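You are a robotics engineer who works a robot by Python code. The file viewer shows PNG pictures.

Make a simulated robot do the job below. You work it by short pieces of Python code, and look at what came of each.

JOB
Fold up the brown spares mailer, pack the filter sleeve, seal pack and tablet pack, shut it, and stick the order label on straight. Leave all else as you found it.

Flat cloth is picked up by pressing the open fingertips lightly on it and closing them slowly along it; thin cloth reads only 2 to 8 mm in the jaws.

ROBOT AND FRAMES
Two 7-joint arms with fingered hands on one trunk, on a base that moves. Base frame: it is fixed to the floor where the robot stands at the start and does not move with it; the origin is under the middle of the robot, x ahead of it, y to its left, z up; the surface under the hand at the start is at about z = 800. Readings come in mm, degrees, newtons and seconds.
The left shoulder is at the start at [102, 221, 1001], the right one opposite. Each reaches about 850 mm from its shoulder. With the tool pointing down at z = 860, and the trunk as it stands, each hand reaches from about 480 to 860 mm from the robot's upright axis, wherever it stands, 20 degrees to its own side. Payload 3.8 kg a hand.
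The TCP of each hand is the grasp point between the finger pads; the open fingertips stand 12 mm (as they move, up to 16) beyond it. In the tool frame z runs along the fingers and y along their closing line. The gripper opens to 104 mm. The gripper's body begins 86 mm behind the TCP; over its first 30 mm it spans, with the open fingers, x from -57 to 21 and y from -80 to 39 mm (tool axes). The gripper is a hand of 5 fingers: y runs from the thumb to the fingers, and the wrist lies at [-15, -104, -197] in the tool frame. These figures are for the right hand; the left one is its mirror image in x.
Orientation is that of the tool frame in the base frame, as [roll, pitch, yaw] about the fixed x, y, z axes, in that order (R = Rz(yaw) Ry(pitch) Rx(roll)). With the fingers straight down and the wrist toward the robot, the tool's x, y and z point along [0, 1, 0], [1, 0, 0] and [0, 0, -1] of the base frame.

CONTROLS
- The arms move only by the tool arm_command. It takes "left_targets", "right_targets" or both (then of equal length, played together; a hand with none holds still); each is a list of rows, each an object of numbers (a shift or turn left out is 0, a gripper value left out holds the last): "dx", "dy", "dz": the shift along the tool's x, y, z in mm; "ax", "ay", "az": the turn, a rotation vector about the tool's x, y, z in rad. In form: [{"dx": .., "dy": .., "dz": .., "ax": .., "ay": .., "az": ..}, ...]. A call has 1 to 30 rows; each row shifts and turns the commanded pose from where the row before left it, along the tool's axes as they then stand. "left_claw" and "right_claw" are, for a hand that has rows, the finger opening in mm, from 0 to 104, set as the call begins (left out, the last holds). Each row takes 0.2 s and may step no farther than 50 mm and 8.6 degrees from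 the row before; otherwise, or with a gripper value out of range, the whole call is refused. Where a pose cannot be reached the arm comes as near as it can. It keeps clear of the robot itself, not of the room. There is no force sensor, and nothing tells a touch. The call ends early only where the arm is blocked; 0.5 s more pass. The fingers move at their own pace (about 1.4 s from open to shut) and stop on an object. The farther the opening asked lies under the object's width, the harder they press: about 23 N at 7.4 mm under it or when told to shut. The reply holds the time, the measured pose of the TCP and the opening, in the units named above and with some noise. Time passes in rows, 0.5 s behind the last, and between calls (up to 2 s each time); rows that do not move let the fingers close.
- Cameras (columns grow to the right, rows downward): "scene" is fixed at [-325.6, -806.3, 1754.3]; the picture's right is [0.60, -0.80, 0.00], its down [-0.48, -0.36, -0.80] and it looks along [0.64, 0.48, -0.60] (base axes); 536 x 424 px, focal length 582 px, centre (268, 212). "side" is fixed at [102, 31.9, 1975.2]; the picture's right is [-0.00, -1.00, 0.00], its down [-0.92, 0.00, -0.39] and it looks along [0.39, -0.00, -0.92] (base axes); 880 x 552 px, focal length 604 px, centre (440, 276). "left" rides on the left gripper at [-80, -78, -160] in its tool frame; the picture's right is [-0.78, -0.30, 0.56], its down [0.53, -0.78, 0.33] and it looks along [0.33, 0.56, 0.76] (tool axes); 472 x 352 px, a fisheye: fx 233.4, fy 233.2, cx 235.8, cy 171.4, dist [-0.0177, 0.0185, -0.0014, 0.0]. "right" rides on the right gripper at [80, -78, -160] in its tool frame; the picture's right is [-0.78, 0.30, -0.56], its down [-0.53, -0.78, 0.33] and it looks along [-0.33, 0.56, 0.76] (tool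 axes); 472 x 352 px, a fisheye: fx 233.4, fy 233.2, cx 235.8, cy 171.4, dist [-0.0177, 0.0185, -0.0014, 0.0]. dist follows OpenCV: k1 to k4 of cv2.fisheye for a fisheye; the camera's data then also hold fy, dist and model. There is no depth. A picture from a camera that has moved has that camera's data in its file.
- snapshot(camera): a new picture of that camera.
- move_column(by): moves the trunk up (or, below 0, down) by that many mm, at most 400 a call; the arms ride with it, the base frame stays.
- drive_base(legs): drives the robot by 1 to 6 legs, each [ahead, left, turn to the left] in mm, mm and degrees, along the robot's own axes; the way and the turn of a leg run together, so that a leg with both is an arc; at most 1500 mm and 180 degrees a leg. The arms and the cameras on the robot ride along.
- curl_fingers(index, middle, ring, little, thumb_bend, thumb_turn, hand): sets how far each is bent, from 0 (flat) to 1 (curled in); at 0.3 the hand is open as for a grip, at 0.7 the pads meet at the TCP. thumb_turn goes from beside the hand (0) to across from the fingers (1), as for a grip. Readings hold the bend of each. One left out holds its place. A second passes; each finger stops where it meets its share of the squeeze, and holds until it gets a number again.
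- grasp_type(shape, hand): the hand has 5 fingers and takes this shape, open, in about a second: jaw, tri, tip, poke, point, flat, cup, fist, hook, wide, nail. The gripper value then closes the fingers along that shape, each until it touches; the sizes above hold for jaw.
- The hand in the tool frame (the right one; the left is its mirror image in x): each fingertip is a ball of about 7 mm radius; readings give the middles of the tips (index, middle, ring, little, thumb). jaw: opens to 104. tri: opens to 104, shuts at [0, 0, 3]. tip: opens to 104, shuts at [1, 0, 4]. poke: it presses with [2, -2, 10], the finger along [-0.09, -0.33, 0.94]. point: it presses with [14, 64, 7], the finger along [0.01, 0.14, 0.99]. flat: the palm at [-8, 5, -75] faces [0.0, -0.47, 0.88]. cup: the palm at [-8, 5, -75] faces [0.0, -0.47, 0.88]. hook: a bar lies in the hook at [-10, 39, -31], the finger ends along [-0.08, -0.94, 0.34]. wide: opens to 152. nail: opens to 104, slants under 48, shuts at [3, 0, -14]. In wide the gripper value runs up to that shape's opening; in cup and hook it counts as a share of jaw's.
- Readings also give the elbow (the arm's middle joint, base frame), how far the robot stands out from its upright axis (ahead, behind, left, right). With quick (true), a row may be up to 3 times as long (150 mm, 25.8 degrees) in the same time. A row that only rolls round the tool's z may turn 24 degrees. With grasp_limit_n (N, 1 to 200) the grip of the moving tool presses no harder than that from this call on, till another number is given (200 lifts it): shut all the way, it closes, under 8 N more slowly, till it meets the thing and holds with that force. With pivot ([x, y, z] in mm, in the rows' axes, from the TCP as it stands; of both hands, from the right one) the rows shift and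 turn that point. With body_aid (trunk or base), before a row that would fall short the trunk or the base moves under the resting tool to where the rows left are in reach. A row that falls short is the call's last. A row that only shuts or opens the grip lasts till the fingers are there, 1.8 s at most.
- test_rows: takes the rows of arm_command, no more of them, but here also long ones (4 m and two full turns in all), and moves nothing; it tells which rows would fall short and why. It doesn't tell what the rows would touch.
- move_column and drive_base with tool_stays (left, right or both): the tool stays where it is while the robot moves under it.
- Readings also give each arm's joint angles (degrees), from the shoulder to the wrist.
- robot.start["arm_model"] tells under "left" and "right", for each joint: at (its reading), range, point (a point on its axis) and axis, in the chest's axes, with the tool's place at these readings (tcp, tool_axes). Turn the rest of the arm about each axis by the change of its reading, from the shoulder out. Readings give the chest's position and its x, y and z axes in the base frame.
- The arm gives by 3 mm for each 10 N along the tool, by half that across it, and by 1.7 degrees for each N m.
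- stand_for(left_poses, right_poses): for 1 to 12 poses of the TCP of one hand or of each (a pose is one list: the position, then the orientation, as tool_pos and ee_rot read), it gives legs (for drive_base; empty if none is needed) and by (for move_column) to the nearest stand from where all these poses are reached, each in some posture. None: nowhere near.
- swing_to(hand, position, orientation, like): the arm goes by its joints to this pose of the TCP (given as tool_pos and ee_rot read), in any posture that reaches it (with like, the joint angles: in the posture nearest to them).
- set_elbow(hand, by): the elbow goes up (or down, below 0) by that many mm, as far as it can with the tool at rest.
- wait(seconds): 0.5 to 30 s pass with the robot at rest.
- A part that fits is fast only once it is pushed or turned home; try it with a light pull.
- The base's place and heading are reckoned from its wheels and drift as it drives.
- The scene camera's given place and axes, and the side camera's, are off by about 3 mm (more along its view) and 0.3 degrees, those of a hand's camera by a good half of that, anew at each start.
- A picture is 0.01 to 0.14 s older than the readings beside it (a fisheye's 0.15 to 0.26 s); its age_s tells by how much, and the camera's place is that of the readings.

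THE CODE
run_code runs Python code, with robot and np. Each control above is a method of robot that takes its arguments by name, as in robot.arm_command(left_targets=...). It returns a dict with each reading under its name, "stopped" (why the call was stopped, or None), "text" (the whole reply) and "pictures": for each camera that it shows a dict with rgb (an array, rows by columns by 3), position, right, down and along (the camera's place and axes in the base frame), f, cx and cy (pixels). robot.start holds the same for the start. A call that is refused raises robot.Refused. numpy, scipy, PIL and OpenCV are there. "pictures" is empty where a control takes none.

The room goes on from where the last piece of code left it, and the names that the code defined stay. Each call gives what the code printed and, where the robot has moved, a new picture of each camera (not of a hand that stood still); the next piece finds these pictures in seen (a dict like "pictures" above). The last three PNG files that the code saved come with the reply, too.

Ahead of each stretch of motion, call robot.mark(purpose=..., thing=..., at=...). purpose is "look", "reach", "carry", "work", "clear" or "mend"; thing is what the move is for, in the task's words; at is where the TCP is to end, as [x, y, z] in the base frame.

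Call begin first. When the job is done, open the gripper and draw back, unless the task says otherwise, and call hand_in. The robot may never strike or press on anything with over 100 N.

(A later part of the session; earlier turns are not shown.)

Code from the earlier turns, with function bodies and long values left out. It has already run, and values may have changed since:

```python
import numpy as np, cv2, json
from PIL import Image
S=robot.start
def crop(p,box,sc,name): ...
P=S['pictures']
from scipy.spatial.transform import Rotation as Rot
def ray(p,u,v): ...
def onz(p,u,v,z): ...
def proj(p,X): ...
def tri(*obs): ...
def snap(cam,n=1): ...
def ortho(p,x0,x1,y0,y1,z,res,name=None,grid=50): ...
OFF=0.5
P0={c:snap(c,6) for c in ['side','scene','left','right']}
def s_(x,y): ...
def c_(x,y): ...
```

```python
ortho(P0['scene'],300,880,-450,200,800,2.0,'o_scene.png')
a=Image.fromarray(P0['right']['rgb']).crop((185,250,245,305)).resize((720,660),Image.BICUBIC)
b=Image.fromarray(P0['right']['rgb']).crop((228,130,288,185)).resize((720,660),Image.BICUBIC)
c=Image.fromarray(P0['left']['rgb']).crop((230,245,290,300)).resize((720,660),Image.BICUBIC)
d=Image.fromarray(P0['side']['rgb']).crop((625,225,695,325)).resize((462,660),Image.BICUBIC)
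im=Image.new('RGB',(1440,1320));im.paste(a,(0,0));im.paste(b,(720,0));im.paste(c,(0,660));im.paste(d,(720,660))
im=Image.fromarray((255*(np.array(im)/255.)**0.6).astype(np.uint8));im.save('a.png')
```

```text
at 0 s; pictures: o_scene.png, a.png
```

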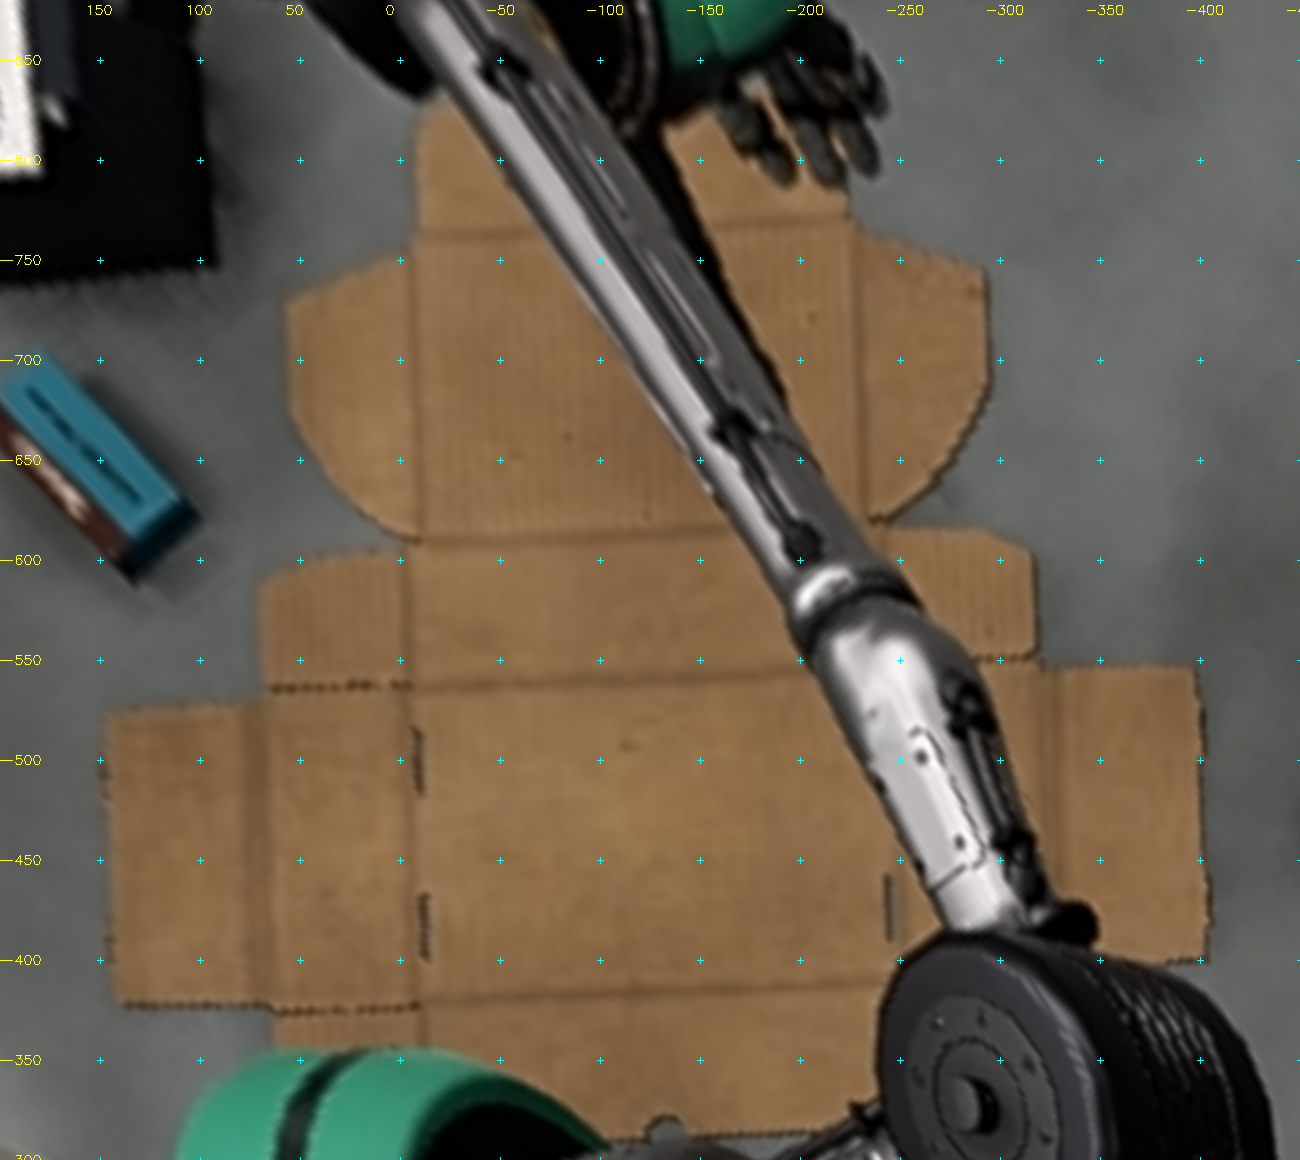

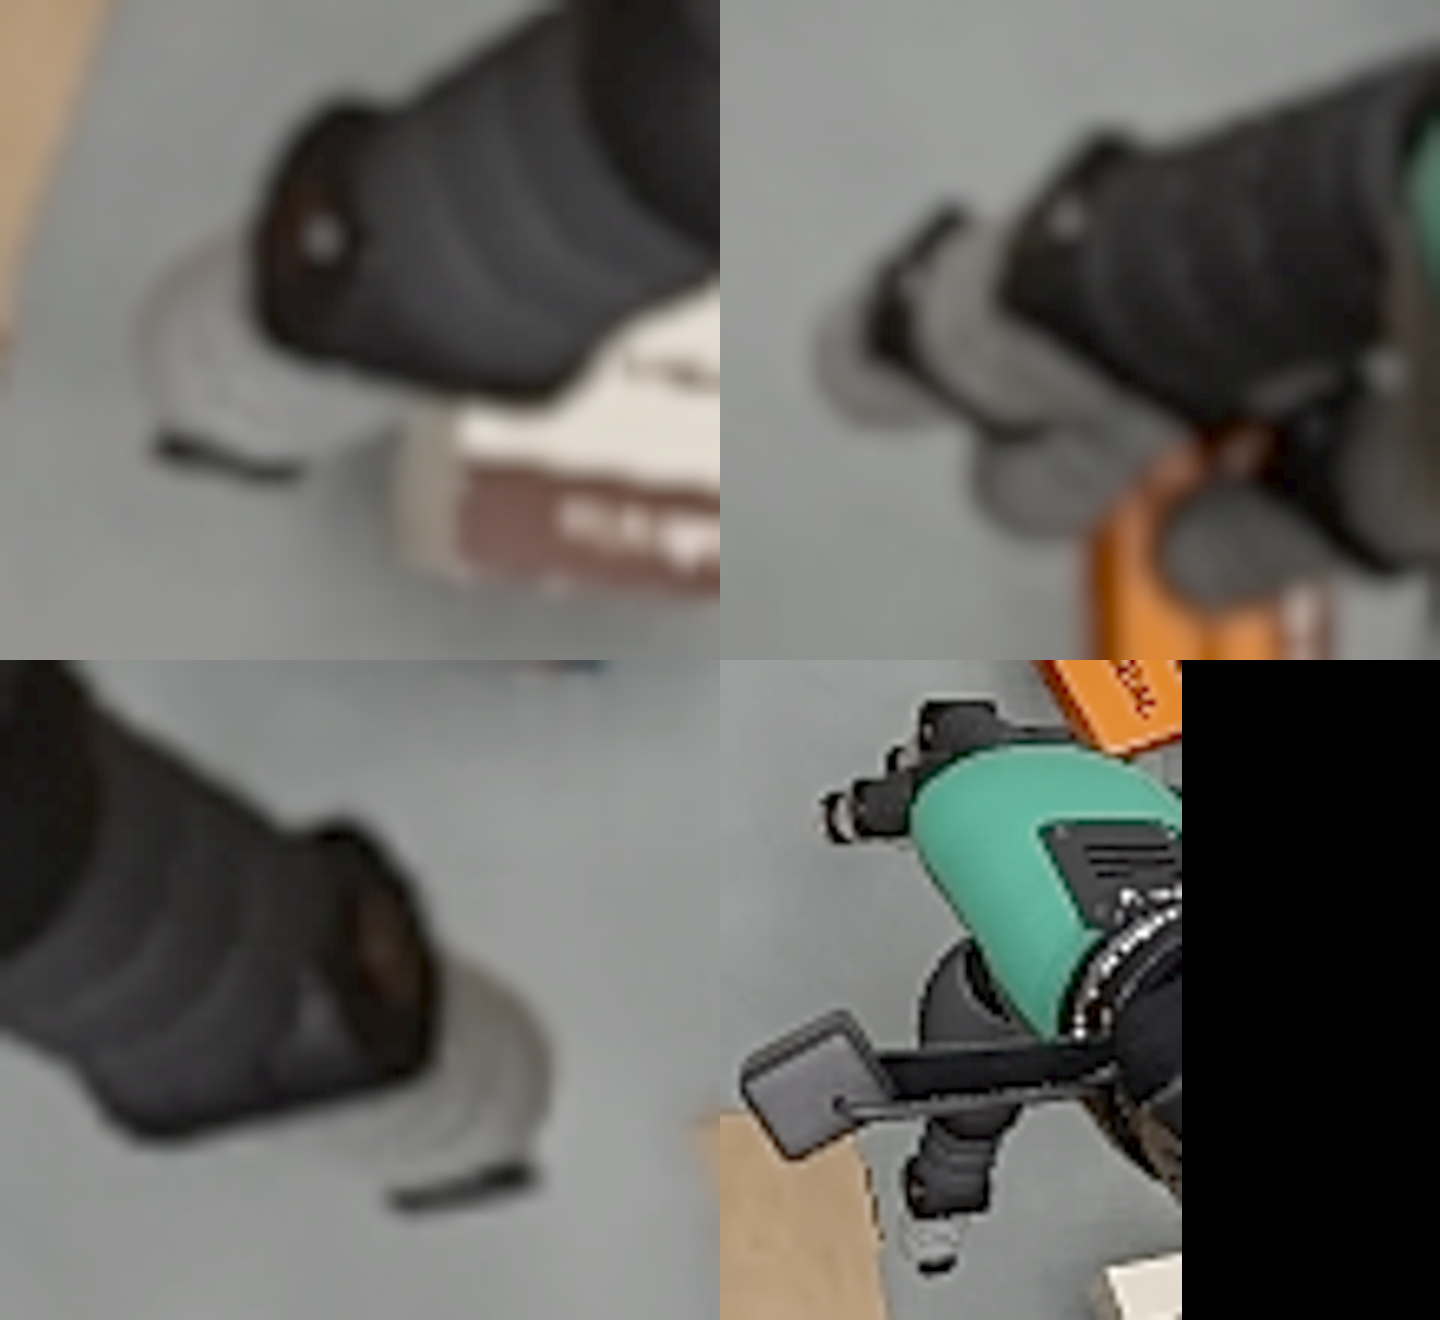

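```python
def Rm(rpy): return Rot.from_euler('xyz',rpy,degrees=True).as_matrix()
def rpy(R): return Rot.from_matrix(R).as_euler('xyz',degrees=True)
def pose(r,h): return np.array(r[h+'_tool_pos'],float),Rm(r[h+'_ee_rot'])
pR,RR=pose(S,'right')
def ray_tool(p,u,v,pos,R):
    o,d=ray(p,u,v);return R.T@(o-pos),R.T@d
for nm,(u,v) in dict(n1=(185+160/12,250+443/12),n2=(185+298/12,250+474/12),ballL=(185+135/12,250+330/12),ballT=(185+200/12,250+235/12)).items():
    o,d=ray_tool(P0['right'],u,v,pR,RR)
    print(nm,[np.round(o+d*(z-o[2])/d[2],1) for z in (0,5,10,14)])
print('thumb tip px',proj(P0['right'],pR+RR@np.array(S['right_fingertips'][4])), (proj(P0['right'],pR+RR@np.array(S['right_fingertips'][4]))-[185,250])*12)
print('index tip px',(proj(P0['right'],pR+RR@np.array(S['right_fingertips'][0]))-[228,130])*12+[720,0])
print('side thumb',(proj(P0['side'],pR+RR@np.array(S['right_fingertips'][4]))-[625,225])*6.6+[720,660])
print('side index',(proj(P0['side'],pR+RR@np.array(S['right_fingertips'][0]))-[625,225])*6.6+[720,660])
AM=S['arm_model']
def fk(h,q,full=False):
    m=AM[h];R=np.eye(3);t=np.zeros(3);pts=[];axs=[]
    for i in range(7):
        a=np.array(m['axis'][i]);a/=np.linalg.norm(a);p=np.array(m['point'][i])
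        pts.append(R@p+t);axs.append(R@a)
        Ri=Rot.from_rotvec(a*np.radians(q[i]-m['at'][i])).as_matrix()
        t=R@(p-Ri@p)+t;R=R@Ri
    pos=R@np.array(m['tcp'])+t;Rt=R@np.array(m['tool_axes']).T
    return (pos,Rt,np.array(pts),np.array(axs)) if full else (pos,Rt)
for h in ['left','right']:
    p,R=fk(h,S[h+'_joint angles']);C=np.array(S['chest axes']).T
    print(C@p+S['chest position'],rpy(C@R))
import inspect
print([m for m in dir(robot) if not m.startswith('_')])
crop(P0['scene'],(320,170,375,230),16,'a.png');crop(P0['scene'],(170,90,230,170),13,'b.png')
```

```text
n1 [array([  5.2, -65.4,   0. ]), array([  2.9, -65. ,   5. ]), array([  0.5, -64.6,  10. ]), array([ -1.3, -64.3,  14. ])]
n2 [array([ -4.4, -63.9,   0. ]), array([ -7.1, -63.5,   5. ]), array([ -9.7, -63.1,  10. ]), array([-11.8, -62.8,  14. ])]
ballL [array([  9.4, -59.3,   0. ]), array([  7.2, -58.7,   5. ]), array([  5. , -58.2,  10. ]), array([  3.2, -57.7,  14. ])]
ballT [array([  7.6, -52. ,   0. ]), array([  5.3, -51.3,   5. ]), array([  3.1, -50.5,  10. ]), array([  1.2, -49.9,  14. ])]
thumb tip px [[205.8 282.1]] [[249.7 385.3]]
index tip px [[897.9 362.2]]
side thumb [[ 932.  1240.6]]
side index [[845.4 824.7]]
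[ 589.6   85.  1010.1] [-180.    -0.    90.1]
[ 496.1 -332.6 1019.9] [-180.    0.   90.]
['Refused', 'start']
at 0 s; pictures: a.png, b.png
```

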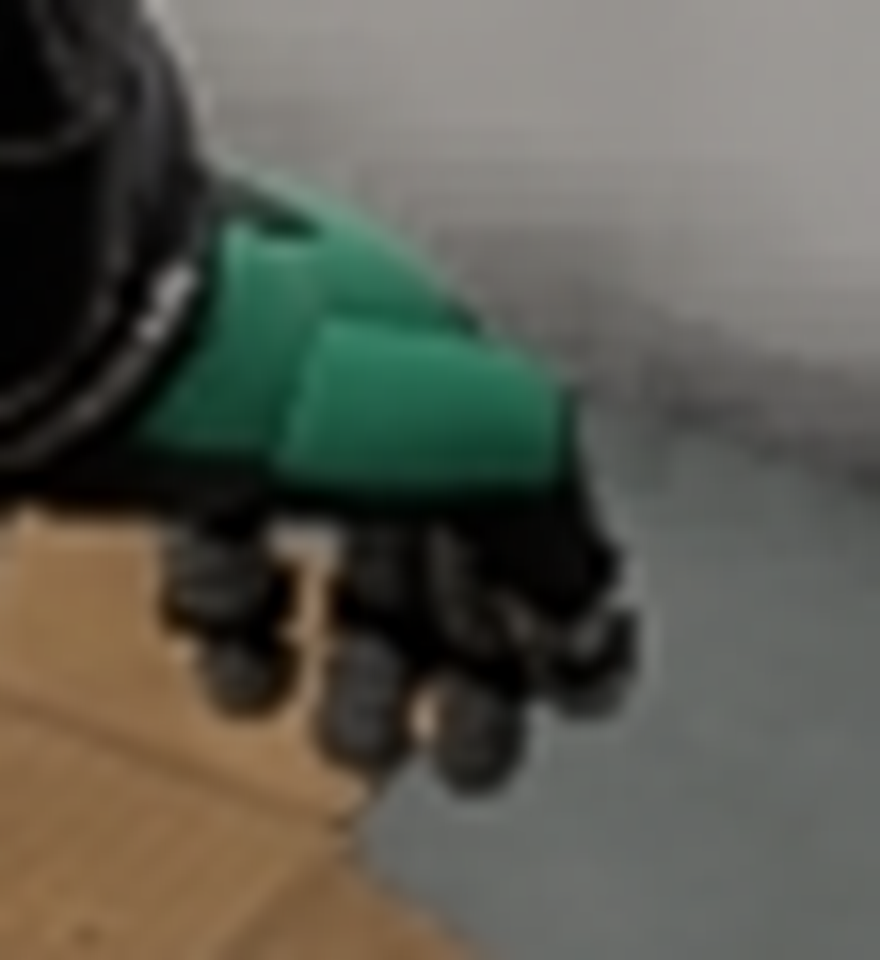

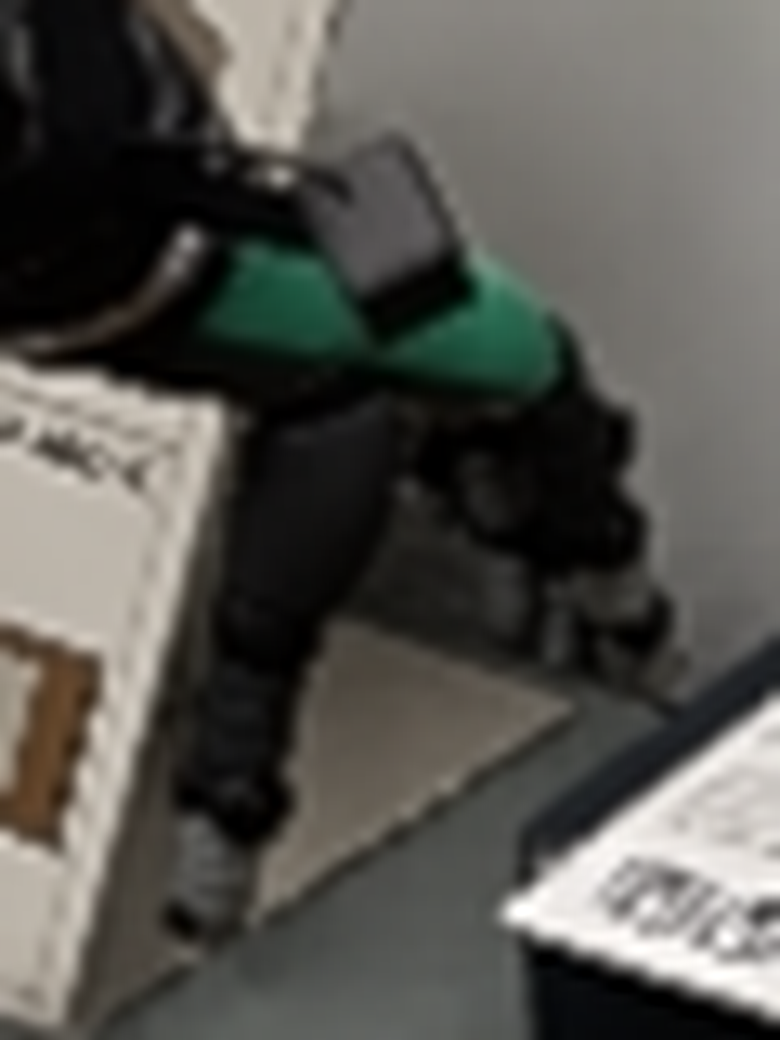

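```python
from scipy.optimize import least_squares
R0=np.array([[0,1,0],[1,0,0],[0,0,-1.]]).T
def Rz(a): return Rot.from_euler('z',a,degrees=True).as_matrix()
def Rx(a): return Rot.from_euler('x',a,degrees=True).as_matrix()
def Ry(a): return Rot.from_euler('y',a,degrees=True).as_matrix()
def ori(yaw,tilt=0,roll=0): return Rz(yaw)@R0@Rx(-tilt)@Ry(roll)
print(ori(0,30))
def rodr(a,t):
    K=np.array([[0,-a[2],a[1]],[a[2],0,-a[0]],[-a[1],a[0],0]]);return np.eye(3)+np.sin(t)*K+(1-np.cos(t))*K@K
AX={h:[np.array(a)/np.linalg.norm(a) for a in AM[h]['axis']] for h in AM};PT={h:np.array(AM[h]['point']) for h in AM}
def fk(h,q,full=False):
    m=AM[h];R=np.eye(3);t=np.zeros(3);pts=[];axs=[]
    for i in range(7):
        a=AX[h][i];p=PT[h][i];pts.append(R@p+t);axs.append(R@a)
        Ri=rodr(a,np.radians(q[i]-m['at'][i]));t=R@(p-Ri@p)+t;R=R@Ri
    pos=R@np.array(m['tcp'])+t;Rt=R@np.array(m['tool_axes']).T
    return (pos,Rt,np.array(pts),np.array(axs)) if full else (pos,Rt)
def ik(h,p,R,cp,C,q0,it=60):
    lo,hi=np.array(AM[h]['range']).T;pc=C.T@(p-cp);Rc=C.T@R;q=np.array(q0,float)
    for k in range(it):
        pos,Rt,pts,axs=fk(h,q,True)
        e=np.r_[pc-pos,200*Rot.from_matrix(Rc@Rt.T).as_rotvec()]
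        J=np.r_[np.cross(axs,pos-pts).T,200*axs.T]
        Jp=J.T@np.linalg.inv(J@J.T+100*np.eye(6))
        mid=(lo+hi)/2;half=(hi-lo)/2;g=-((q-mid)/half)**5*0.15*(k<it-12)
        dq=Jp@e+(np.eye(7)-Jp@J)@g;dq*=min(1,0.35/max(abs(dq).max(),1e-9))
        q=np.clip(q+np.degrees(dq),lo,hi)
    pos,Rt,pts,axs=fk(h,q,True);err=np.linalg.norm(np.r_[pc-pos,200*Rot.from_matrix(Rc@Rt.T).as_rotvec()])
    return q,err,np.minimum(q-lo,hi-q).min(),C@pts[3]+cp
C0=np.array(S['chest axes']).T;cp0=np.array(S['chest position'])
seeds={'right':[S['right_joint angles'],[30,30,30,90,60,-60,30],[40,40,0,90,0,-40,0]],'left':[S['left_joint angles'],[26,109,-21,115,-101,74,-32],[30,30,-30,90,-60,60,-30],[40,40,0,90,0,40,0]]}
def reach(h,p,R,back=0,side=0,up=0):
    best=None
    for s in seeds[h]:
        q,e,m,el=ik(h,np.array(p,float),R,cp0+[-back,side,up],C0,s,40)
        sc=m if e<2 else -e
        if best is None or sc>best[0]: best=(sc,q,el)
    return best
def tcp(pt,R,off): return np.array(pt,float)-R@np.array(off,float)
TH=[0,-62,9]
tests={'front y0 t35':([322,-170,800],ori(2,35),TH),'front y30 t35':([322,-170,800],ori(30,35),TH),'side t40':([480,-400,800],ori(90,40),TH),'pinch side':([475,-245,830],ori(92,0),[0,0,0]),
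'dust y60':([720,-291,800],ori(60,40),TH),'dust y90':([720,-291,800],ori(90,40),TH),'tuckside':([800,-220,800],ori(60,40),TH),'tuck far':([848,-170,800],ori(0,-25),[6,64,10]),'hold':([470,-170,800],ori(45,10),[0,0,10])}
for back,up in [(0,0),(0,150),(0,300),(80,0),(80,150),(150,0),(150,150)]:
    print(back,up,{k:int(reach('right',tcp(pt,R,o),R,back,-124,up)[0]) for k,(pt,R,o) in tests.items()})
```

```text
[[ 0.   0.9  0.5]
 [ 1.   0.   0. ]
 [ 0.   0.5 -0.9]]
0 0 {'front y0 t35': -137, 'front y30 t35': -414, 'side t40': 26, 'pinch side': 30, 'dust y60': 48, 'dust y90': -22, 'tuckside': -13, 'tuck far': -69, 'hold': 8}
0 150 {'front y0 t35': 3, 'front y30 t35': -14, 'side t40': 26, 'pinch side': 35, 'dust y60': 40, 'dust y90': -51, 'tuckside': -49, 'tuck far': -68, 'hold': 17}
0 300 {'front y0 t35': 31, 'front y30 t35': 27, 'side t40': 30, 'pinch side': 51, 'dust y60': -48, 'dust y90': -105, 'tuckside': -118, 'tuck far': -103, 'hold': 39}
80 0 {'front y0 t35': -48, 'front y30 t35': -93, 'side t40': 21, 'pinch side': 27, 'dust y60': -20, 'dust y90': -91, 'tuckside': -85, 'tuck far': -123, 'hold': 25}
80 150 {'front y0 t35': 9, 'front y30 t35': 7, 'side t40': 21, 'pinch side': 36, 'dust y60': -56, 'dust y90': -116, 'tuckside': -137, 'tuck far': -137, 'hold': 33}
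150 0 {'front y0 t35': 4, 'front y30 t35': 3, 'side t40': 15, 'pinch side': 25, 'dust y60': -77, 'dust y90': -145, 'tuckside': -169, 'tuck far': -190, 'hold': 41}
150 150 {'front y0 t35': 18, 'front y30 t35': 17, 'side t40': -2, 'pinch side': 34, 'dust y60': -126, 'dust y90': -165, 'tuckside': -209, 'tuck far': -195, 'hold': 46}
at 0 s; pictures: none, as the robot has not moved
```

```python
BOX=dict(o=np.array([472.5,-125.1,800.]),a=2.4)
def B(u,v,z=0): return BOX['o']+Rz(BOX['a'])@np.array([u,v,z],float)
def Bi(X): return Rz(-BOX['a'])@(np.array(X,float)-BOX['o'])
def BO(yaw,tilt=0,roll=0): return ori(yaw+BOX['a'],tilt,roll)
def samp(p,pts):
    uv=proj(p,pts)-OFF
    return cv2.remap(p['rgb'].astype(np.float32),uv[:,0].astype(np.float32)[None],uv[:,1].astype(np.float32)[None],cv2.INTER_CUBIC)[0]
from scipy.signal import find_peaks
def prof(p,axis,rng,other):
    ts=np.arange(rng[0],rng[1],0.25);acc=0
    for o in np.arange(other[0],other[1],1.):
        pts=np.array([BOX['o']])+(Rz(BOX['a'])@(np.c_[ts,np.full_like(ts,o),0*ts] if axis=='u' else np.c_[np.full_like(ts,o),ts,0*ts]).T).T
        acc=acc+samp(p,pts)
    acc/=len(np.arange(other[0],other[1],1.));rb=acc[:,0]-acc[:,2];g=acc[:,0]
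    pk,_=find_peaks(-g,prominence=5);ed=np.where(np.diff((rb>30).astype(int))!=0)[0]
    return 'dark',ts[pk],'edges',ts[ed]
for c in ['side','left','right']:
    print(c)
    print(' u mid',prof(P0[c],'u',(-170,400),(-70,-30)))
    print(' v base',prof(P0[c],'v',(-300,300),(-15,15)))
    print(' v slot',prof(P0[c],'v',(-300,300),(34,50)))
    print(' v backwall',prof(P0[c],'v',(-220,220),(95,125)))
    print(' v lid',prof(P0[c],'v',(-220,220),(245,270)))
    print(' v tuck',prof(P0[c],'v',(-220,220),(320,340)))
    print(' u ear',prof(P0[c],'u',(-170,400),(-160,-140)))
print('carton',tri((P0['side'],802,147),(P0['scene'],527,226)),tri((P0['side'],880,405),(P0['scene'],440,385)))
rs=[robot.snapshot(camera='left') for i in range(8)]
print(rs[0].keys())
if 'left_tool_pos' in rs[0]:
    print(np.std([r['left_tool_pos'] for r in rs],0).round(2).tolist(),np.std([r['left_ee_rot'][1] for r in rs]),np.std([r['left_fingertips'] for r in rs],0).round(2).tolist(),[r['t'] for r in rs])
```

```text
side
 u mid ('dark', array([-152.8,  -97.5,  -79.5,  -36. ,   78.5,  110. ,  152.2,  214.2,  267. ,  305. ,  325.5,  377. ]), 'edges', array([-152.5,  374. ]))
 v base ('dark', array([-250.5, -201.8, -196. , -122.5,  -57.8,   49. ,   80.5,  123.8,  197.8,  204.2,  277.2]), 'edges', array([-274.5,  274.2]))
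 v slot ('dark', array([-288.2, -280.8, -276.2, -267.2, -215. , -203.5, -195.5, -175.8, -166. , -152.8, -135.2, -123.5, -117.5,  -93. ,  -61.8,   13. ,  117.5,  123. ,  202.8,
        229.2,  268.8,  277. ,  281.2]), 'edges', array([-276.5, -119. , -114.8,  115. ,  119.5,  276.8]))
 v backwall ('dark', array([-198.8, -186.5, -179. , -171.8, -164. , -156. , -148.5, -141. , -132.2, -120. ,   22.2,  121.2,  130.8,  139.5,  146.2,  154.5,  169.8,  177.2,  184.5,
        197.8]), 'edges', array([-195.,  195.]))
 v lid ('dark', array([-178. , -112.2, -103.2,  -88. ,  -79.5,  -56.8,  -48.8,  -42.5,  -26.5,  -10.2,   -2.8,   12.8,   19.8,   42.2,   50.5,   58.5,   74. ,   80.8,  110.8,
        193.8,  215.8]), 'edges', array([-176.5,  175.2]))
 v tuck ('dark', array([-110.5,  -63.8,   -1.8,   46.2,  110.8,  197.8]), 'edges', array([-108.2,  107.2]))
 u ear ('dark', array([-149. , -122.5,  -81.5,  -36.8,   75.5,   80.8,  158.8,  226.2,  242.5,  288.5,  354.2]), 'edges', array([-148.5,  148. ,  177. ,  286.8]))
left
 u mid ('dark', array([ 77.2, 108.5, 151.2, 178. , 267.5, 304.8]), 'edges', array([ 23.2, 373.2]))
 v base ('dark', array([ 48.8,  77. , 124. , 204.5, 278.8]), 'edges', array([-30. , 275.2]))
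 v slot ('dark', array([ 13.5, 117.2, 124. , 142. , 203. , 226.2, 277.5]), 'edges', array([-64.2, 115.5, 119.2, 277.2]))
 v backwall ('dark', array([ 24.2, 121.2, 198.8]), 'edges', array([-139.5,  195.5]))
 v lid ('dark', array([-112.2,  -88.2,  -80. ,  -42. ,   -2.8,   74.2,  112.2,  179.8]), 'edges', array([-177.,  176.]))
 v tuck ('dark', array([ 23.5, 110.8]), 'edges', array([-108.8,  108. ]))
 u ear ('dark', array([149.5, 226. ]), 'edges', array([119.2, 146.8, 175. , 286.2]))
right
 u mid ('dark', array([-154.8,  -78.5,   79.8,  110.2,  153.8,  206.2,  306.8]), 'edges', array([-151.8,  375. ]))
 v base ('dark', array([-196. , -122.2,  -58.2,   48.2]), 'edges', array([-274.5,  111. ]))
 v slot ('dark', array([-277.5, -215.8, -203.2, -116.8,  -60. ,   13. ,  117.5]), 'edges', array([-276.5, -119.5, -114.8,  153. ]))
 v backwall ('dark', array([-199.8, -119.5,   22.5,  120.5]), 'edges', array([-195.2,  194.8]))
 v lid ('dark', array([-180.8, -112.5,  -26. ,   82.2,  111.2]), 'edges', array([-176.5,  175. ]))
 v tuck ('dark', array([-112.5,   11. ]), 'edges', array([-109.,  107.]))
 u ear ('dark', array([-150.2, -127.2,  -81.8,  -35. ,   82.2,  167.2,  228. ]), 'edges', array([-147.8,  149.2,  178. ,  288. ]))
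carton (array([ 778.7, -664.2,  995. ]), [5.7, 5.7]) (array([ 287.7, -681. ,  991.9]), [0.5, 0.5])
dict_keys(['stopped', 'text', 'taken', 'pictures'])
at 0 s; pictures: none, as the robot has not moved
```

```python
from scipy.interpolate import CubicSpline, PchipInterpolator
from scipy.spatial.transform import RotationSpline, Slerp
CMD={'left':(np.array([590.1,85.1,1010.2]),ori(0)),'right':(np.array([496.5,-332.3,1020.6]),ori(0))}
LAST=dict(S)
def rows_of(h,poses,start=None):
    p,R=start or CMD[h];out=[]
    for q,Q in poses:
        d=R.T@(q-p);a=Rot.from_matrix(R.T@Q).as_rotvec()
        out.append(dict(dx=float(d[0]),dy=float(d[1]),dz=float(d[2]),ax=float(a[0]),ay=float(a[1]),az=float(a[2])));p,R=q,Q
    return out
def via(h,wps,n=None,step=32,astep=6.0,start=None,ease=True):
    W=[start or CMD[h]]+list(wps)
    Ps=np.array([w[0] for w in W]);Rs=Rot.from_matrix(np.array([w[1] for w in W]))
    L=[max(np.linalg.norm(Ps[i+1]-Ps[i])/step,np.degrees((Rs[i].inv()*Rs[i+1]).magnitude())/astep,0.05) for i in range(len(W)-1)]
    s=np.r_[0,np.cumsum(L)]
    f=PchipInterpolator(s,Ps);g=Slerp(s,Rs)
    n=n or max(1,int(np.ceil(s[-1]*(1.15 if ease else 1))))
    t=np.arange(1,n+1)/n
    if ease: t=t-0.35*np.sin(2*np.pi*t)/(2*np.pi)
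    t=np.clip(t*s[-1],0,s[-1])
    return [(f(x),g(x).as_matrix()) for x in t]
def pad(L,R):
    if L and R:
        n=max(len(L),len(R));L=L+[L[-1]]*(n-len(L));R=R+[R[-1]]*(n-len(R))
    return L,R
def test(L=None,R=None):
    L,R=pad(L,R);kw={}
    if L: kw['left_targets']=rows_of('left',L)
    if R: kw['right_targets']=rows_of('right',R)
    r=robot.test_rows(**kw);print(r['text']);return r
def rep(r,hs=('left','right')):
    print('t',r['t'],'stopped:',r['stopped'])
    for h in hs:
        p,R=pose(r,h);cp,cR=CMD[h]
        print(' ',h,'box',Bi(p),'err',p-cp,'rot err',np.degrees(Rot.from_matrix(R@cR.T).as_rotvec()),'w',r[h+'_width'],'q',np.round(r[h+'_joint angles']).astype(int),'elb',np.round(r[h+'_elbow']).astype(int))
def go(L=None,R=None,lc=None,rc=None,quiet=False,**kw):
    global LAST
    L,R=pad(L,R);n=len(L or R);i=0
    while i<n:
        k=dict(kw)
        if L: k['left_targets']=rows_of('left',L[i:i+30])
        if R: k['right_targets']=rows_of('right',R[i:i+30])
        if lc is not None: k['left_claw']=lc
        if rc is not None: k['right_claw']=rc
        r=robot.arm_command(**k);LAST=r
        if L: CMD['left']=L[i:i+30][-1]
        if R: CMD['right']=R[i:i+30][-1]
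        if r['stopped']: print('STOPPED',r['text']);break
        i+=30
    if not quiet: rep(r,[h for h,x in (('left',L),('right',R)) if x])
    return r
def sync(h,r=None): CMD[h]=pose(r or LAST,h)
def tips(h,r=None):
    r=r or LAST;p,R=pose(r,h);return np.array([Bi(p+R@np.array(t)) for t in r[h+'_fingertips']])
def at(pt,R,off): return (tcp(pt,R,off),R)
NAIL=np.array([0,-64,10.])
Rl=BO(-78,40)
Lp=via('left',[at(B(235,190,70),Rl,NAIL),at(B(245,186,8),Rl,NAIL)])
Rr=BO(50,-10)
Rp=via('right',[at(B(190,-35,60),Rr,[-10,108,-19]),at(B(200,-25,15),Rr,[-10,108,-19])],n=len(Lp))
print(len(Lp));r=test(Lp,Rp);print(r.keys())
```

```text
19
every row is in reach
left fingertips at the last pose, as now bent (base frame): [[726.0, -17.0, 892.0], [743.0, -14.0, 892.0], [759.0, -8.0, 896.0], [770.0, 10.0, 908.0], [709.0, 72.0, 817.0]]
right fingertips at the last pose, as now bent (base frame): [[629.0, -174.0, 802.0], [643.0, -184.0, 800.0], [656.0, -194.0, 804.0], [669.0, -202.0, 823.0], [563.0, -269.0, 823.0]]
dict_keys(['stopped', 'text', 'every row is in reach', 'left fingertips at the last pose, as now bent (base frame)', 'right fingertips at the last pose, as now bent (base frame)', 'pictures'])
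at 0 s; pictures: scene, side
```

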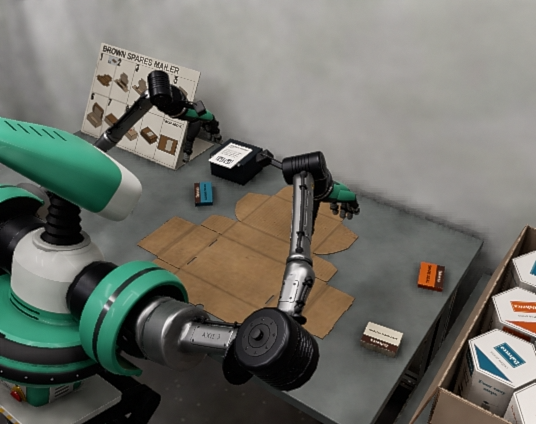

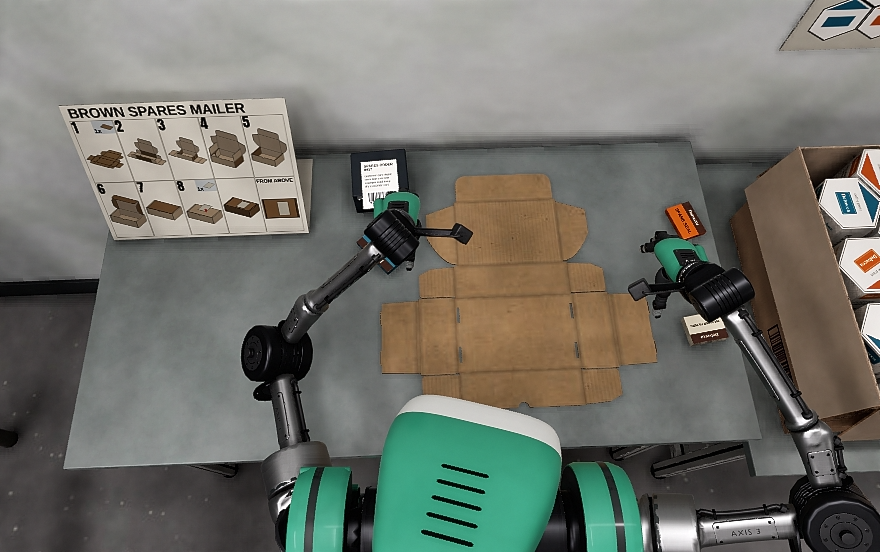

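```python
robot.mark(purpose='reach',thing='mailer lid (hold it down, get under its left flap)',at=Lp[-1][0].tolist())
r=robot.grasp_type(shape='flat',hand='right');LAST=r
print(r['text'])
FLAT=np.array(r['right_fingertips']);print(FLAT)
Rr=BO(50,-10)
print((Rr@FLAT.T).T)
```

```text
t: 0.9
left_tool_pos: [590.3, 85.2, 1010.2]
left_ee_rot: [-179.9, 0.1, 90.1]
left_width: 103.7
left_shape: jaw
left_bend: [0.3, 0.3, 0.3, 0.3, 0.3, 0.97]
left_fingertips: [[-6.1, 58.3, 3.2], [11.2, 59.2, 4.4], [28.2, 60.8, 0.1], [42.3, 56.7, -19.4], [0.2, -58.8, 1.5]]
left_joint angles: [99.4, 21.6, -41.9, 98.0, 46.6, -115.2, 47.4]
left_elbow: [380.3, 309.3, 978.3]
right_tool_pos: [496.6, -332.2, 1020.8]
right_ee_rot: [180.0, 0.0, 89.9]
right_width: 0.1
right_shape: flat
right_bend: [0.01, 0.02, 0.02, 0.04, 0.32, 0.11]
right_fingertips: [[10.9, 93.8, -21.9], [-11.4, 103.7, -16.0], [-32.2, 94.8, -21.1], [-53.0, 71.6, -31.9], [49.1, 52.6, -44.6]]
right_joint angles: [26.0, 109.8, 21.7, 115.2, 101.8, -74.3, 32.3]
right_elbow: [116.3, -491.6, 1113.3]
trunk travel left (down, up): [-100.0, 356.0]
robot x, y, heading: [-2.4, 1.8, -0.0]
stands out: [666.0, 316.0, 385.0, 568.0]
chest position: [63.8, -0.4, 1013.9]
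chest axes: [[0.9459, 0.0, -0.3246], [0.0, 1.0, 0.0001], [0.3246, -0.0001, 0.9459]]
[[ 10.9  93.8 -21.9]
 [-11.4 103.7 -16. ]
 [-32.2  94.8 -21.1]
 [-53.   71.6 -31.9]
 [ 49.1  52.6 -44.6]]
[[50.  82.9  5.3]
 [73.  76.2 -2.3]
 [84.7 57.2  4.3]
 [88.4 27.9 19. ]
 [-2.6 77.1 34.8]]
at 1 s; pictures: scene, right, side
```

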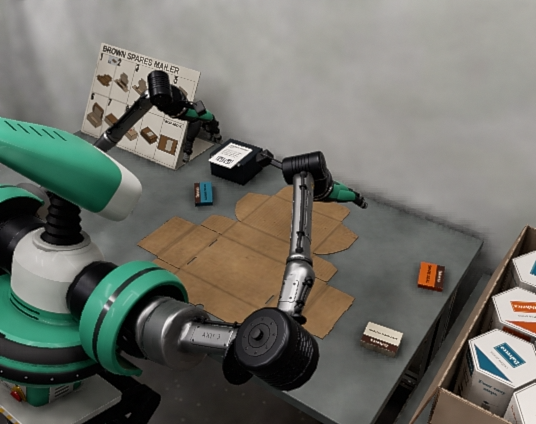

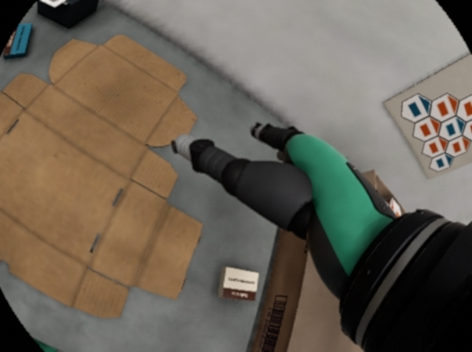

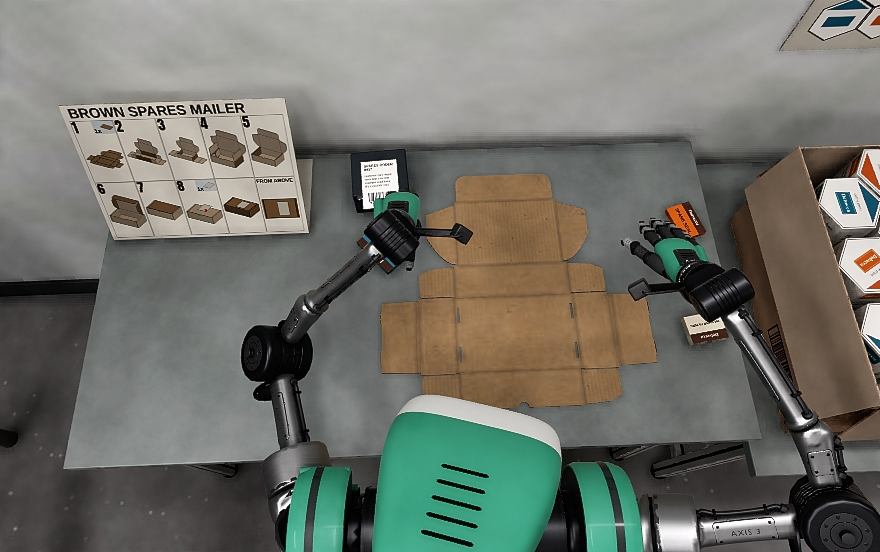

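```python
MID=FLAT[1].copy()
Rr=BO(50,-5)
Rp=via('right',[at(B(185,-45,65),Rr,MID),at(B(200,-25,17),Rr,MID)],n=len(Lp))
r=go(Lp,Rp)
print(tips('left'),tips('right'),r['chest position'])
def look(cams=('side','left','right'),n=3): return {c:snap(c,n) for c in cams}
def around(p,X,w,sc):
    u,v=proj(p,X)[0];u=int(u);v=int(v)
    return Image.fromarray(p['rgb']).crop((u-w,v-w,u+w,v+w)).resize((int(2*w*sc),int(2*w*sc)),Image.BICUBIC),(u-w,v-w,sc)
def mosaic(ims,name,cols=2,gamma=0.8):
    W=max(i.width for i in ims);H=max(i.height for i in ims);rows=(len(ims)+cols-1)//cols
    im=Image.new('RGB',(W*cols,H*rows))
    for k,i in enumerate(ims): im.paste(i,(W*(k%cols),H*(k//cols)))
    Image.fromarray((255*(np.array(im)/255.)**gamma).astype(np.uint8)).save(name)
V=look()
mosaic([around(V['left'],B(245,180,0),40,8)[0],around(V['right'],B(245,180,10),40,8)[0]],'a.png')
```

```text
t 5.2 stopped: None
  left box [255.2 143.9  56.3] err [ 1.3 -0.3 -0.5] rot err [ 0.3  0.2 -0. ] w 103.7 q [ 78  12 -22  51  96 -72 -68] elb [363 271 878]
  right box [126.  -97.4   9. ] err [ 2.   0.6 -1.1] rot err [-0.1 -0.2  0. ] w 0.1 q [-34 130  42  95 129 -43 -31] elb [ 276 -435 1106]
[[259.   96.8  91.1]
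 [276.2  99.   90.7]
 [292.5 104.   95. ]
 [303.1 122.2 107.4]
 [246.1 187.3  17.6]] [[178.9 -17.   23.1]
 [202.4 -21.6  18.4]
 [214.7 -41.7  24.1]
 [217.9 -74.2  36.4]
 [134.5 -24.4  50.6]] [64.0, -0.4, 1013.8]
at 5 s; pictures: scene, right, left, side, a.png
```

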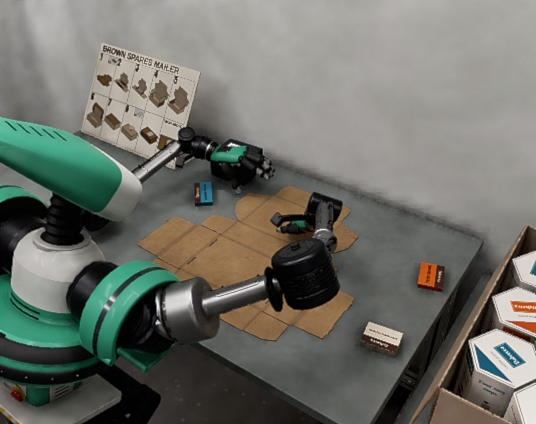

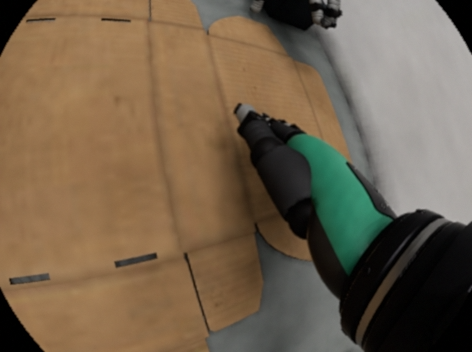

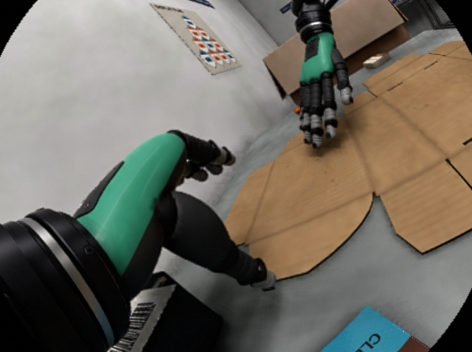

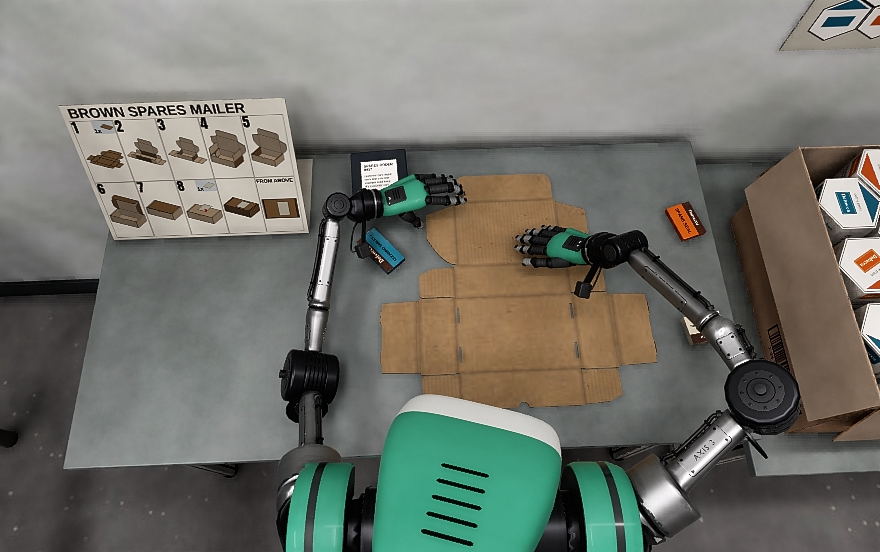

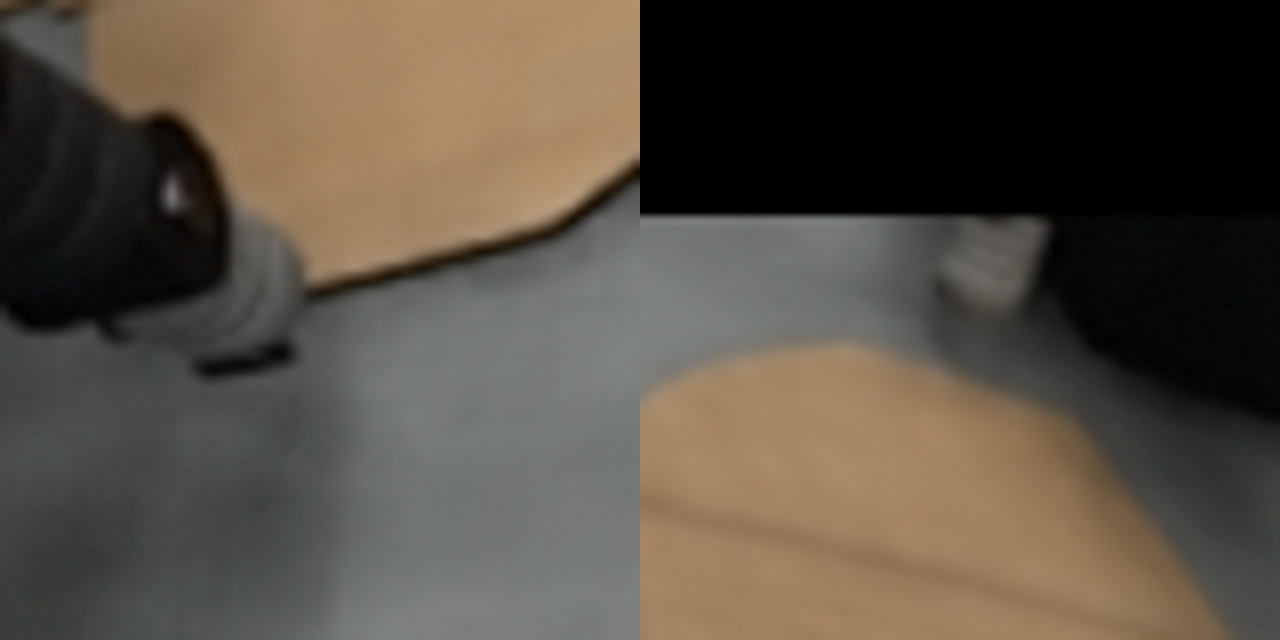

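```python
print(r['right_fingertips'],r['left_fingertips'])
for c in ['left','right']:
    print(c,Bi(V[c]['position']))
for z in (797,800,803):
    BOX['o'][2]=z
    print(z,'L v lid',prof(V['left'],'v',(90,200),(222,236)),'u ear',prof(V['left'],'u',(60,200),(135,160)),'v ear',prof(V['left'],'v',(100,215),(100,125)))
    print(z,'R slot',prof(V['right'],'v',(-130,130),(34,50)),prof(V['right'],'u',(-90,170),(20,60)))
BOX['o'][2]=800
```

```text
[[11.1, 93.9, -22.4], [-9.8, 105.9, -18.7], [-32.2, 97.9, -23.6], [-55.6, 74.1, -33.8], [40.3, 57.5, -46.9]] [[-6.1, 58.3, 3.2], [11.2, 59.2, 4.4], [28.2, 60.8, 0.1], [42.3, 56.7, -19.4], [0.2, -58.8, 1.5]]
left [141.5 286.2 129.7]
right [ 23.  -95.3 174.9]
797 L v lid ('dark', array([107. , 161. , 173.5]), 'edges', array([172.2])) u ear ('dark', array([ 80. , 149.2, 168.2]), 'edges', array([ 69., 148., 177.])) v ear ('dark', array([116. , 165.5, 192.5]), 'edges', array([191.8]))
797 R slot ('dark', array([-124. , -116.5,  -57.2,   15.2,  120.2]), 'edges', array([-119.2, -115. ])) ('dark', array([ 81. , 154.2]), 'edges', array([-65.5]))
800 L v lid ('dark', array([111., 164., 176.]), 'edges', array([174.8])) u ear ('dark', array([ 81.2, 149.2, 164.2]), 'edges', array([ 68.5, 148.2, 172.5])) v ear ('dark', array([120. , 168. , 194.8]), 'edges', array([193.8]))
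800 R slot ('dark', array([-123.8, -116. ,  -48.2,   13.2,  116.8]), 'edges', array([-118.8, -114.5])) ('dark', array([ 80. , 152.2]), 'edges', array([-64.5]))
803 L v lid ('dark', array([115. , 178.5]), 'edges', array([177.5])) u ear ('dark', array([ 82.8, 149.2, 161.2]), 'edges', array([ 68. , 148.2, 168.5])) v ear ('dark', array([123.8, 170.8, 196.8]), 'edges', array([196.]))
803 R slot ('dark', array([-123.2, -115.8,  -49. ,   11.5,  113. ]), 'edges', array([-118.5, -114.2])) ('dark', array([ 79.2, 150. ]), 'edges', array([-63.5]))
at 5 s; pictures: none, as the robot has not moved
```

```python
robot.mark(purpose='reach',thing='mailer lid flap (nail to its edge, other hand holds the lid)',at=at(B(245,183,-1),Rl,NAIL)[0].tolist())
r=robot.set_elbow(hand='left',by=90);LAST=r;rep(r)
MID=np.array(r['right_fingertips'][1])
def pt(h,off,r=None):
    p,R=pose(r or LAST,h);return Bi(p+R@np.array(off,float))
def shift(h,du=0,dv=0,dz=0,n=1):
    p,R=CMD[h];d=Rz(BOX['a'])@np.array([du,dv,dz],float);return [(p+d*(i+1)/n,R) for i in range(n)]
print(pt('left',NAIL),tips('right')[1])
for dl,dr,n in [(-6,-10,2),(-2,-3,1),(-1.5,-3,1)]:
    r=go(shift('left',0,-1,dl,n),shift('right',0,0,dr,n))
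    print('nail',pt('left',NAIL),'thumb',r['left_fingertips'][4],tips('left')[4],'mid',r['right_fingertips'][1],tips('right')[:3,2])
```

```text
t 7.1 stopped: None
  left box [254.4 145.1  56.7] err [ 0.5  0.8 -0.1] rot err [-0.1 -0.2 -0. ] w 103.7 q [101  28 -86  51 162 -53 -86] elb [371 334 967]
  right box [126.2 -97.5   8.7] err [ 2.2  0.5 -1.4] rot err [-0.1 -0.2  0. ] w 0.1 q [-34 130  42  95 129 -43 -31] elb [ 276 -435 1106]
[245.7 186.6   7.8] [202.6 -21.7  18.1]
t 8.0 stopped: None
  left box [254.4 143.2  51.3] err [ 0.6 -0.1  0.5] rot err [-0.1 -0.3  0.1] w 103.7 q [ 99  28 -83  51 158 -53 -85] elb [370 334 962]
  right box [123.8 -98.5  -1.3] err [-0.2 -0.6 -1.4] rot err [-0.  -0.2  0. ] w 0.1 q [-35 130  42  95 128 -42 -31] elb [ 276 -433 1104]
nail [245.8 184.7   2.4] thumb [0.2, -58.8, 1.5] [245.6 186.2  12.2] mid [-9.8, 105.9, -18.7] [11.8  8.3 14. ]
t 8.9 stopped: None
  left box [254.  142.4  47.8] err [ 0.1  0.1 -1. ] rot err [-0.1 -0.1  0.1] w 103.7 q [ 99  28 -83  51 158 -53 -85] elb [371 332 958]
  right box [125.9 -96.8  -3.6] err [ 1.8  1.2 -0.7] rot err [ 0.2 -0.4 -0.1] w 0.1 q [-35 130  42  95 128 -41 -31] elb [ 280 -431 1104]
nail [245.2 184.   -1.1] thumb [0.2, -58.8, 1.5] [245.  185.5   8.8] mid [-11.4, 107.2, -19.9] [10.   7.7 12.2]
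t 9.6 stopped: None
  left box [253.3 142.2  48.5] err [-0.6  0.9  1.2] rot err [-0.  -0.2  0.1] w 103.3 q [ 98  28 -80  51 156 -53 -84] elb [369 330 952]
  right box [125.4 -96.9  -4.6] err [1.3 1.  1.3] rot err [ 0.4 -0.7 -0.2] w 0.1 q [-35 129  42  95 128 -40 -31] elb [ 276 -435 1101]
nail [244.5 183.8  -0.4] thumb [0.2, -58.8, 1.5] [244.4 185.3   9.5] mid [-11.7, 106.6, -21.0] [ 9.   8.6 11.9]
at 10 s; pictures: scene, right, left, side
```

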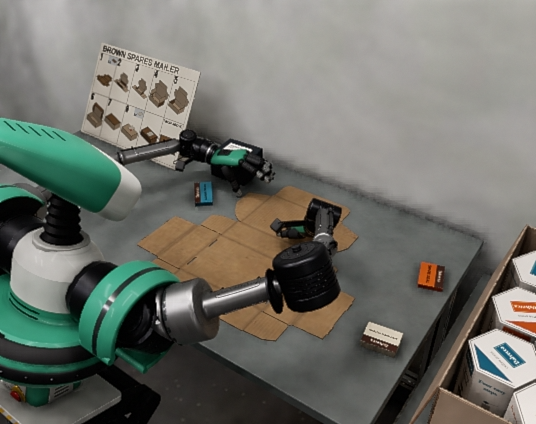

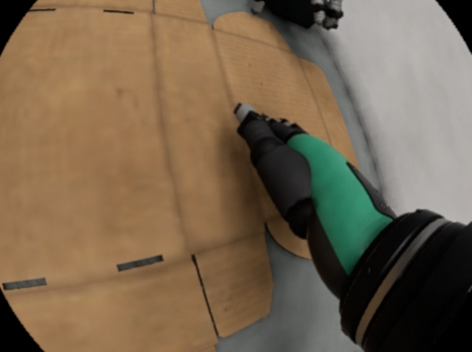

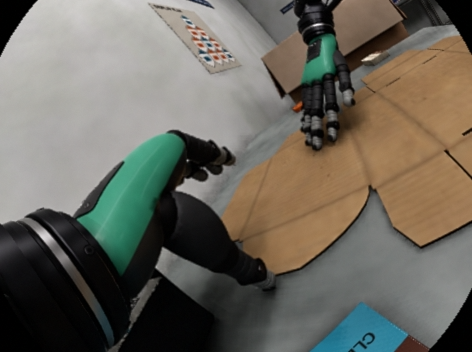

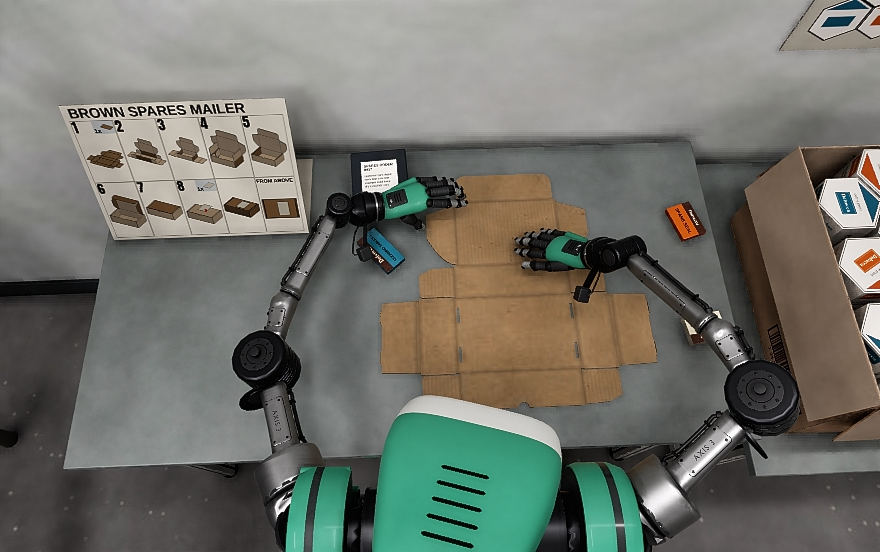

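```python
robot.mark(purpose='work',thing='mailer lid flap, left (fold up)',at=at(B(245,167,26),Rl,NAIL)[0].tolist())
print(Bi(CMD['left'][0]+CMD['left'][1]@NAIL))
Lp=[at(B(245,v,-1.5),Rl,NAIL) for v in (180,177,174.5,173.5)]
r=go(Lp,shift('right',0,0,-2,2));print(pt('left',NAIL),r['left_fingertips'][4])
V1=look(('left',),2)
Lp=[at(B(245,111.7+61.8*np.cos(np.radians(a)),-1+61.8*np.sin(np.radians(a))),Rl,NAIL) for a in (2,5,9,14,19,25)]
r=go(Lp);print(pt('left',NAIL),r['left_fingertips'][4])
V=look(('left','right'),2)
mosaic([around(V1['left'],B(245,176,0),40,8)[0],around(V['left'],B(245,170,25),40,8)[0]],'a.png')
```

```text
[245.  183.   -1.5]
t 10.9 stopped: None
  left box [253.7 132.9  49.4] err [-0.2  1.1  2.1] rot err [ 0.2 -0.3  0. ] w 103.7 q [ 94  26 -73  50 147 -54 -80] elb [367 322 943]
  right box [123.2 -96.1  -5. ] err [-0.9  1.7  2.9] rot err [ 0.6 -1.  -0.1] w 0.1 q [-36 129  42  95 128 -40 -31] elb [ 278 -434 1102]
[245.1 174.7   0.7] [0.3, -60.6, 1.0]
t 12.6 stopped: None
  left box [252.8 126.9  74.3] err [-1.1  0.8  0.4] rot err [-0.  -0.2  0.1] w 102.1 q [ 94  25 -65  52 138 -55 -74] elb [372 316 938]
[244.1 168.5  25.4] [-0.4, -58.4, 2.1]
at 13 s; pictures: scene, left, side, a.png
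```

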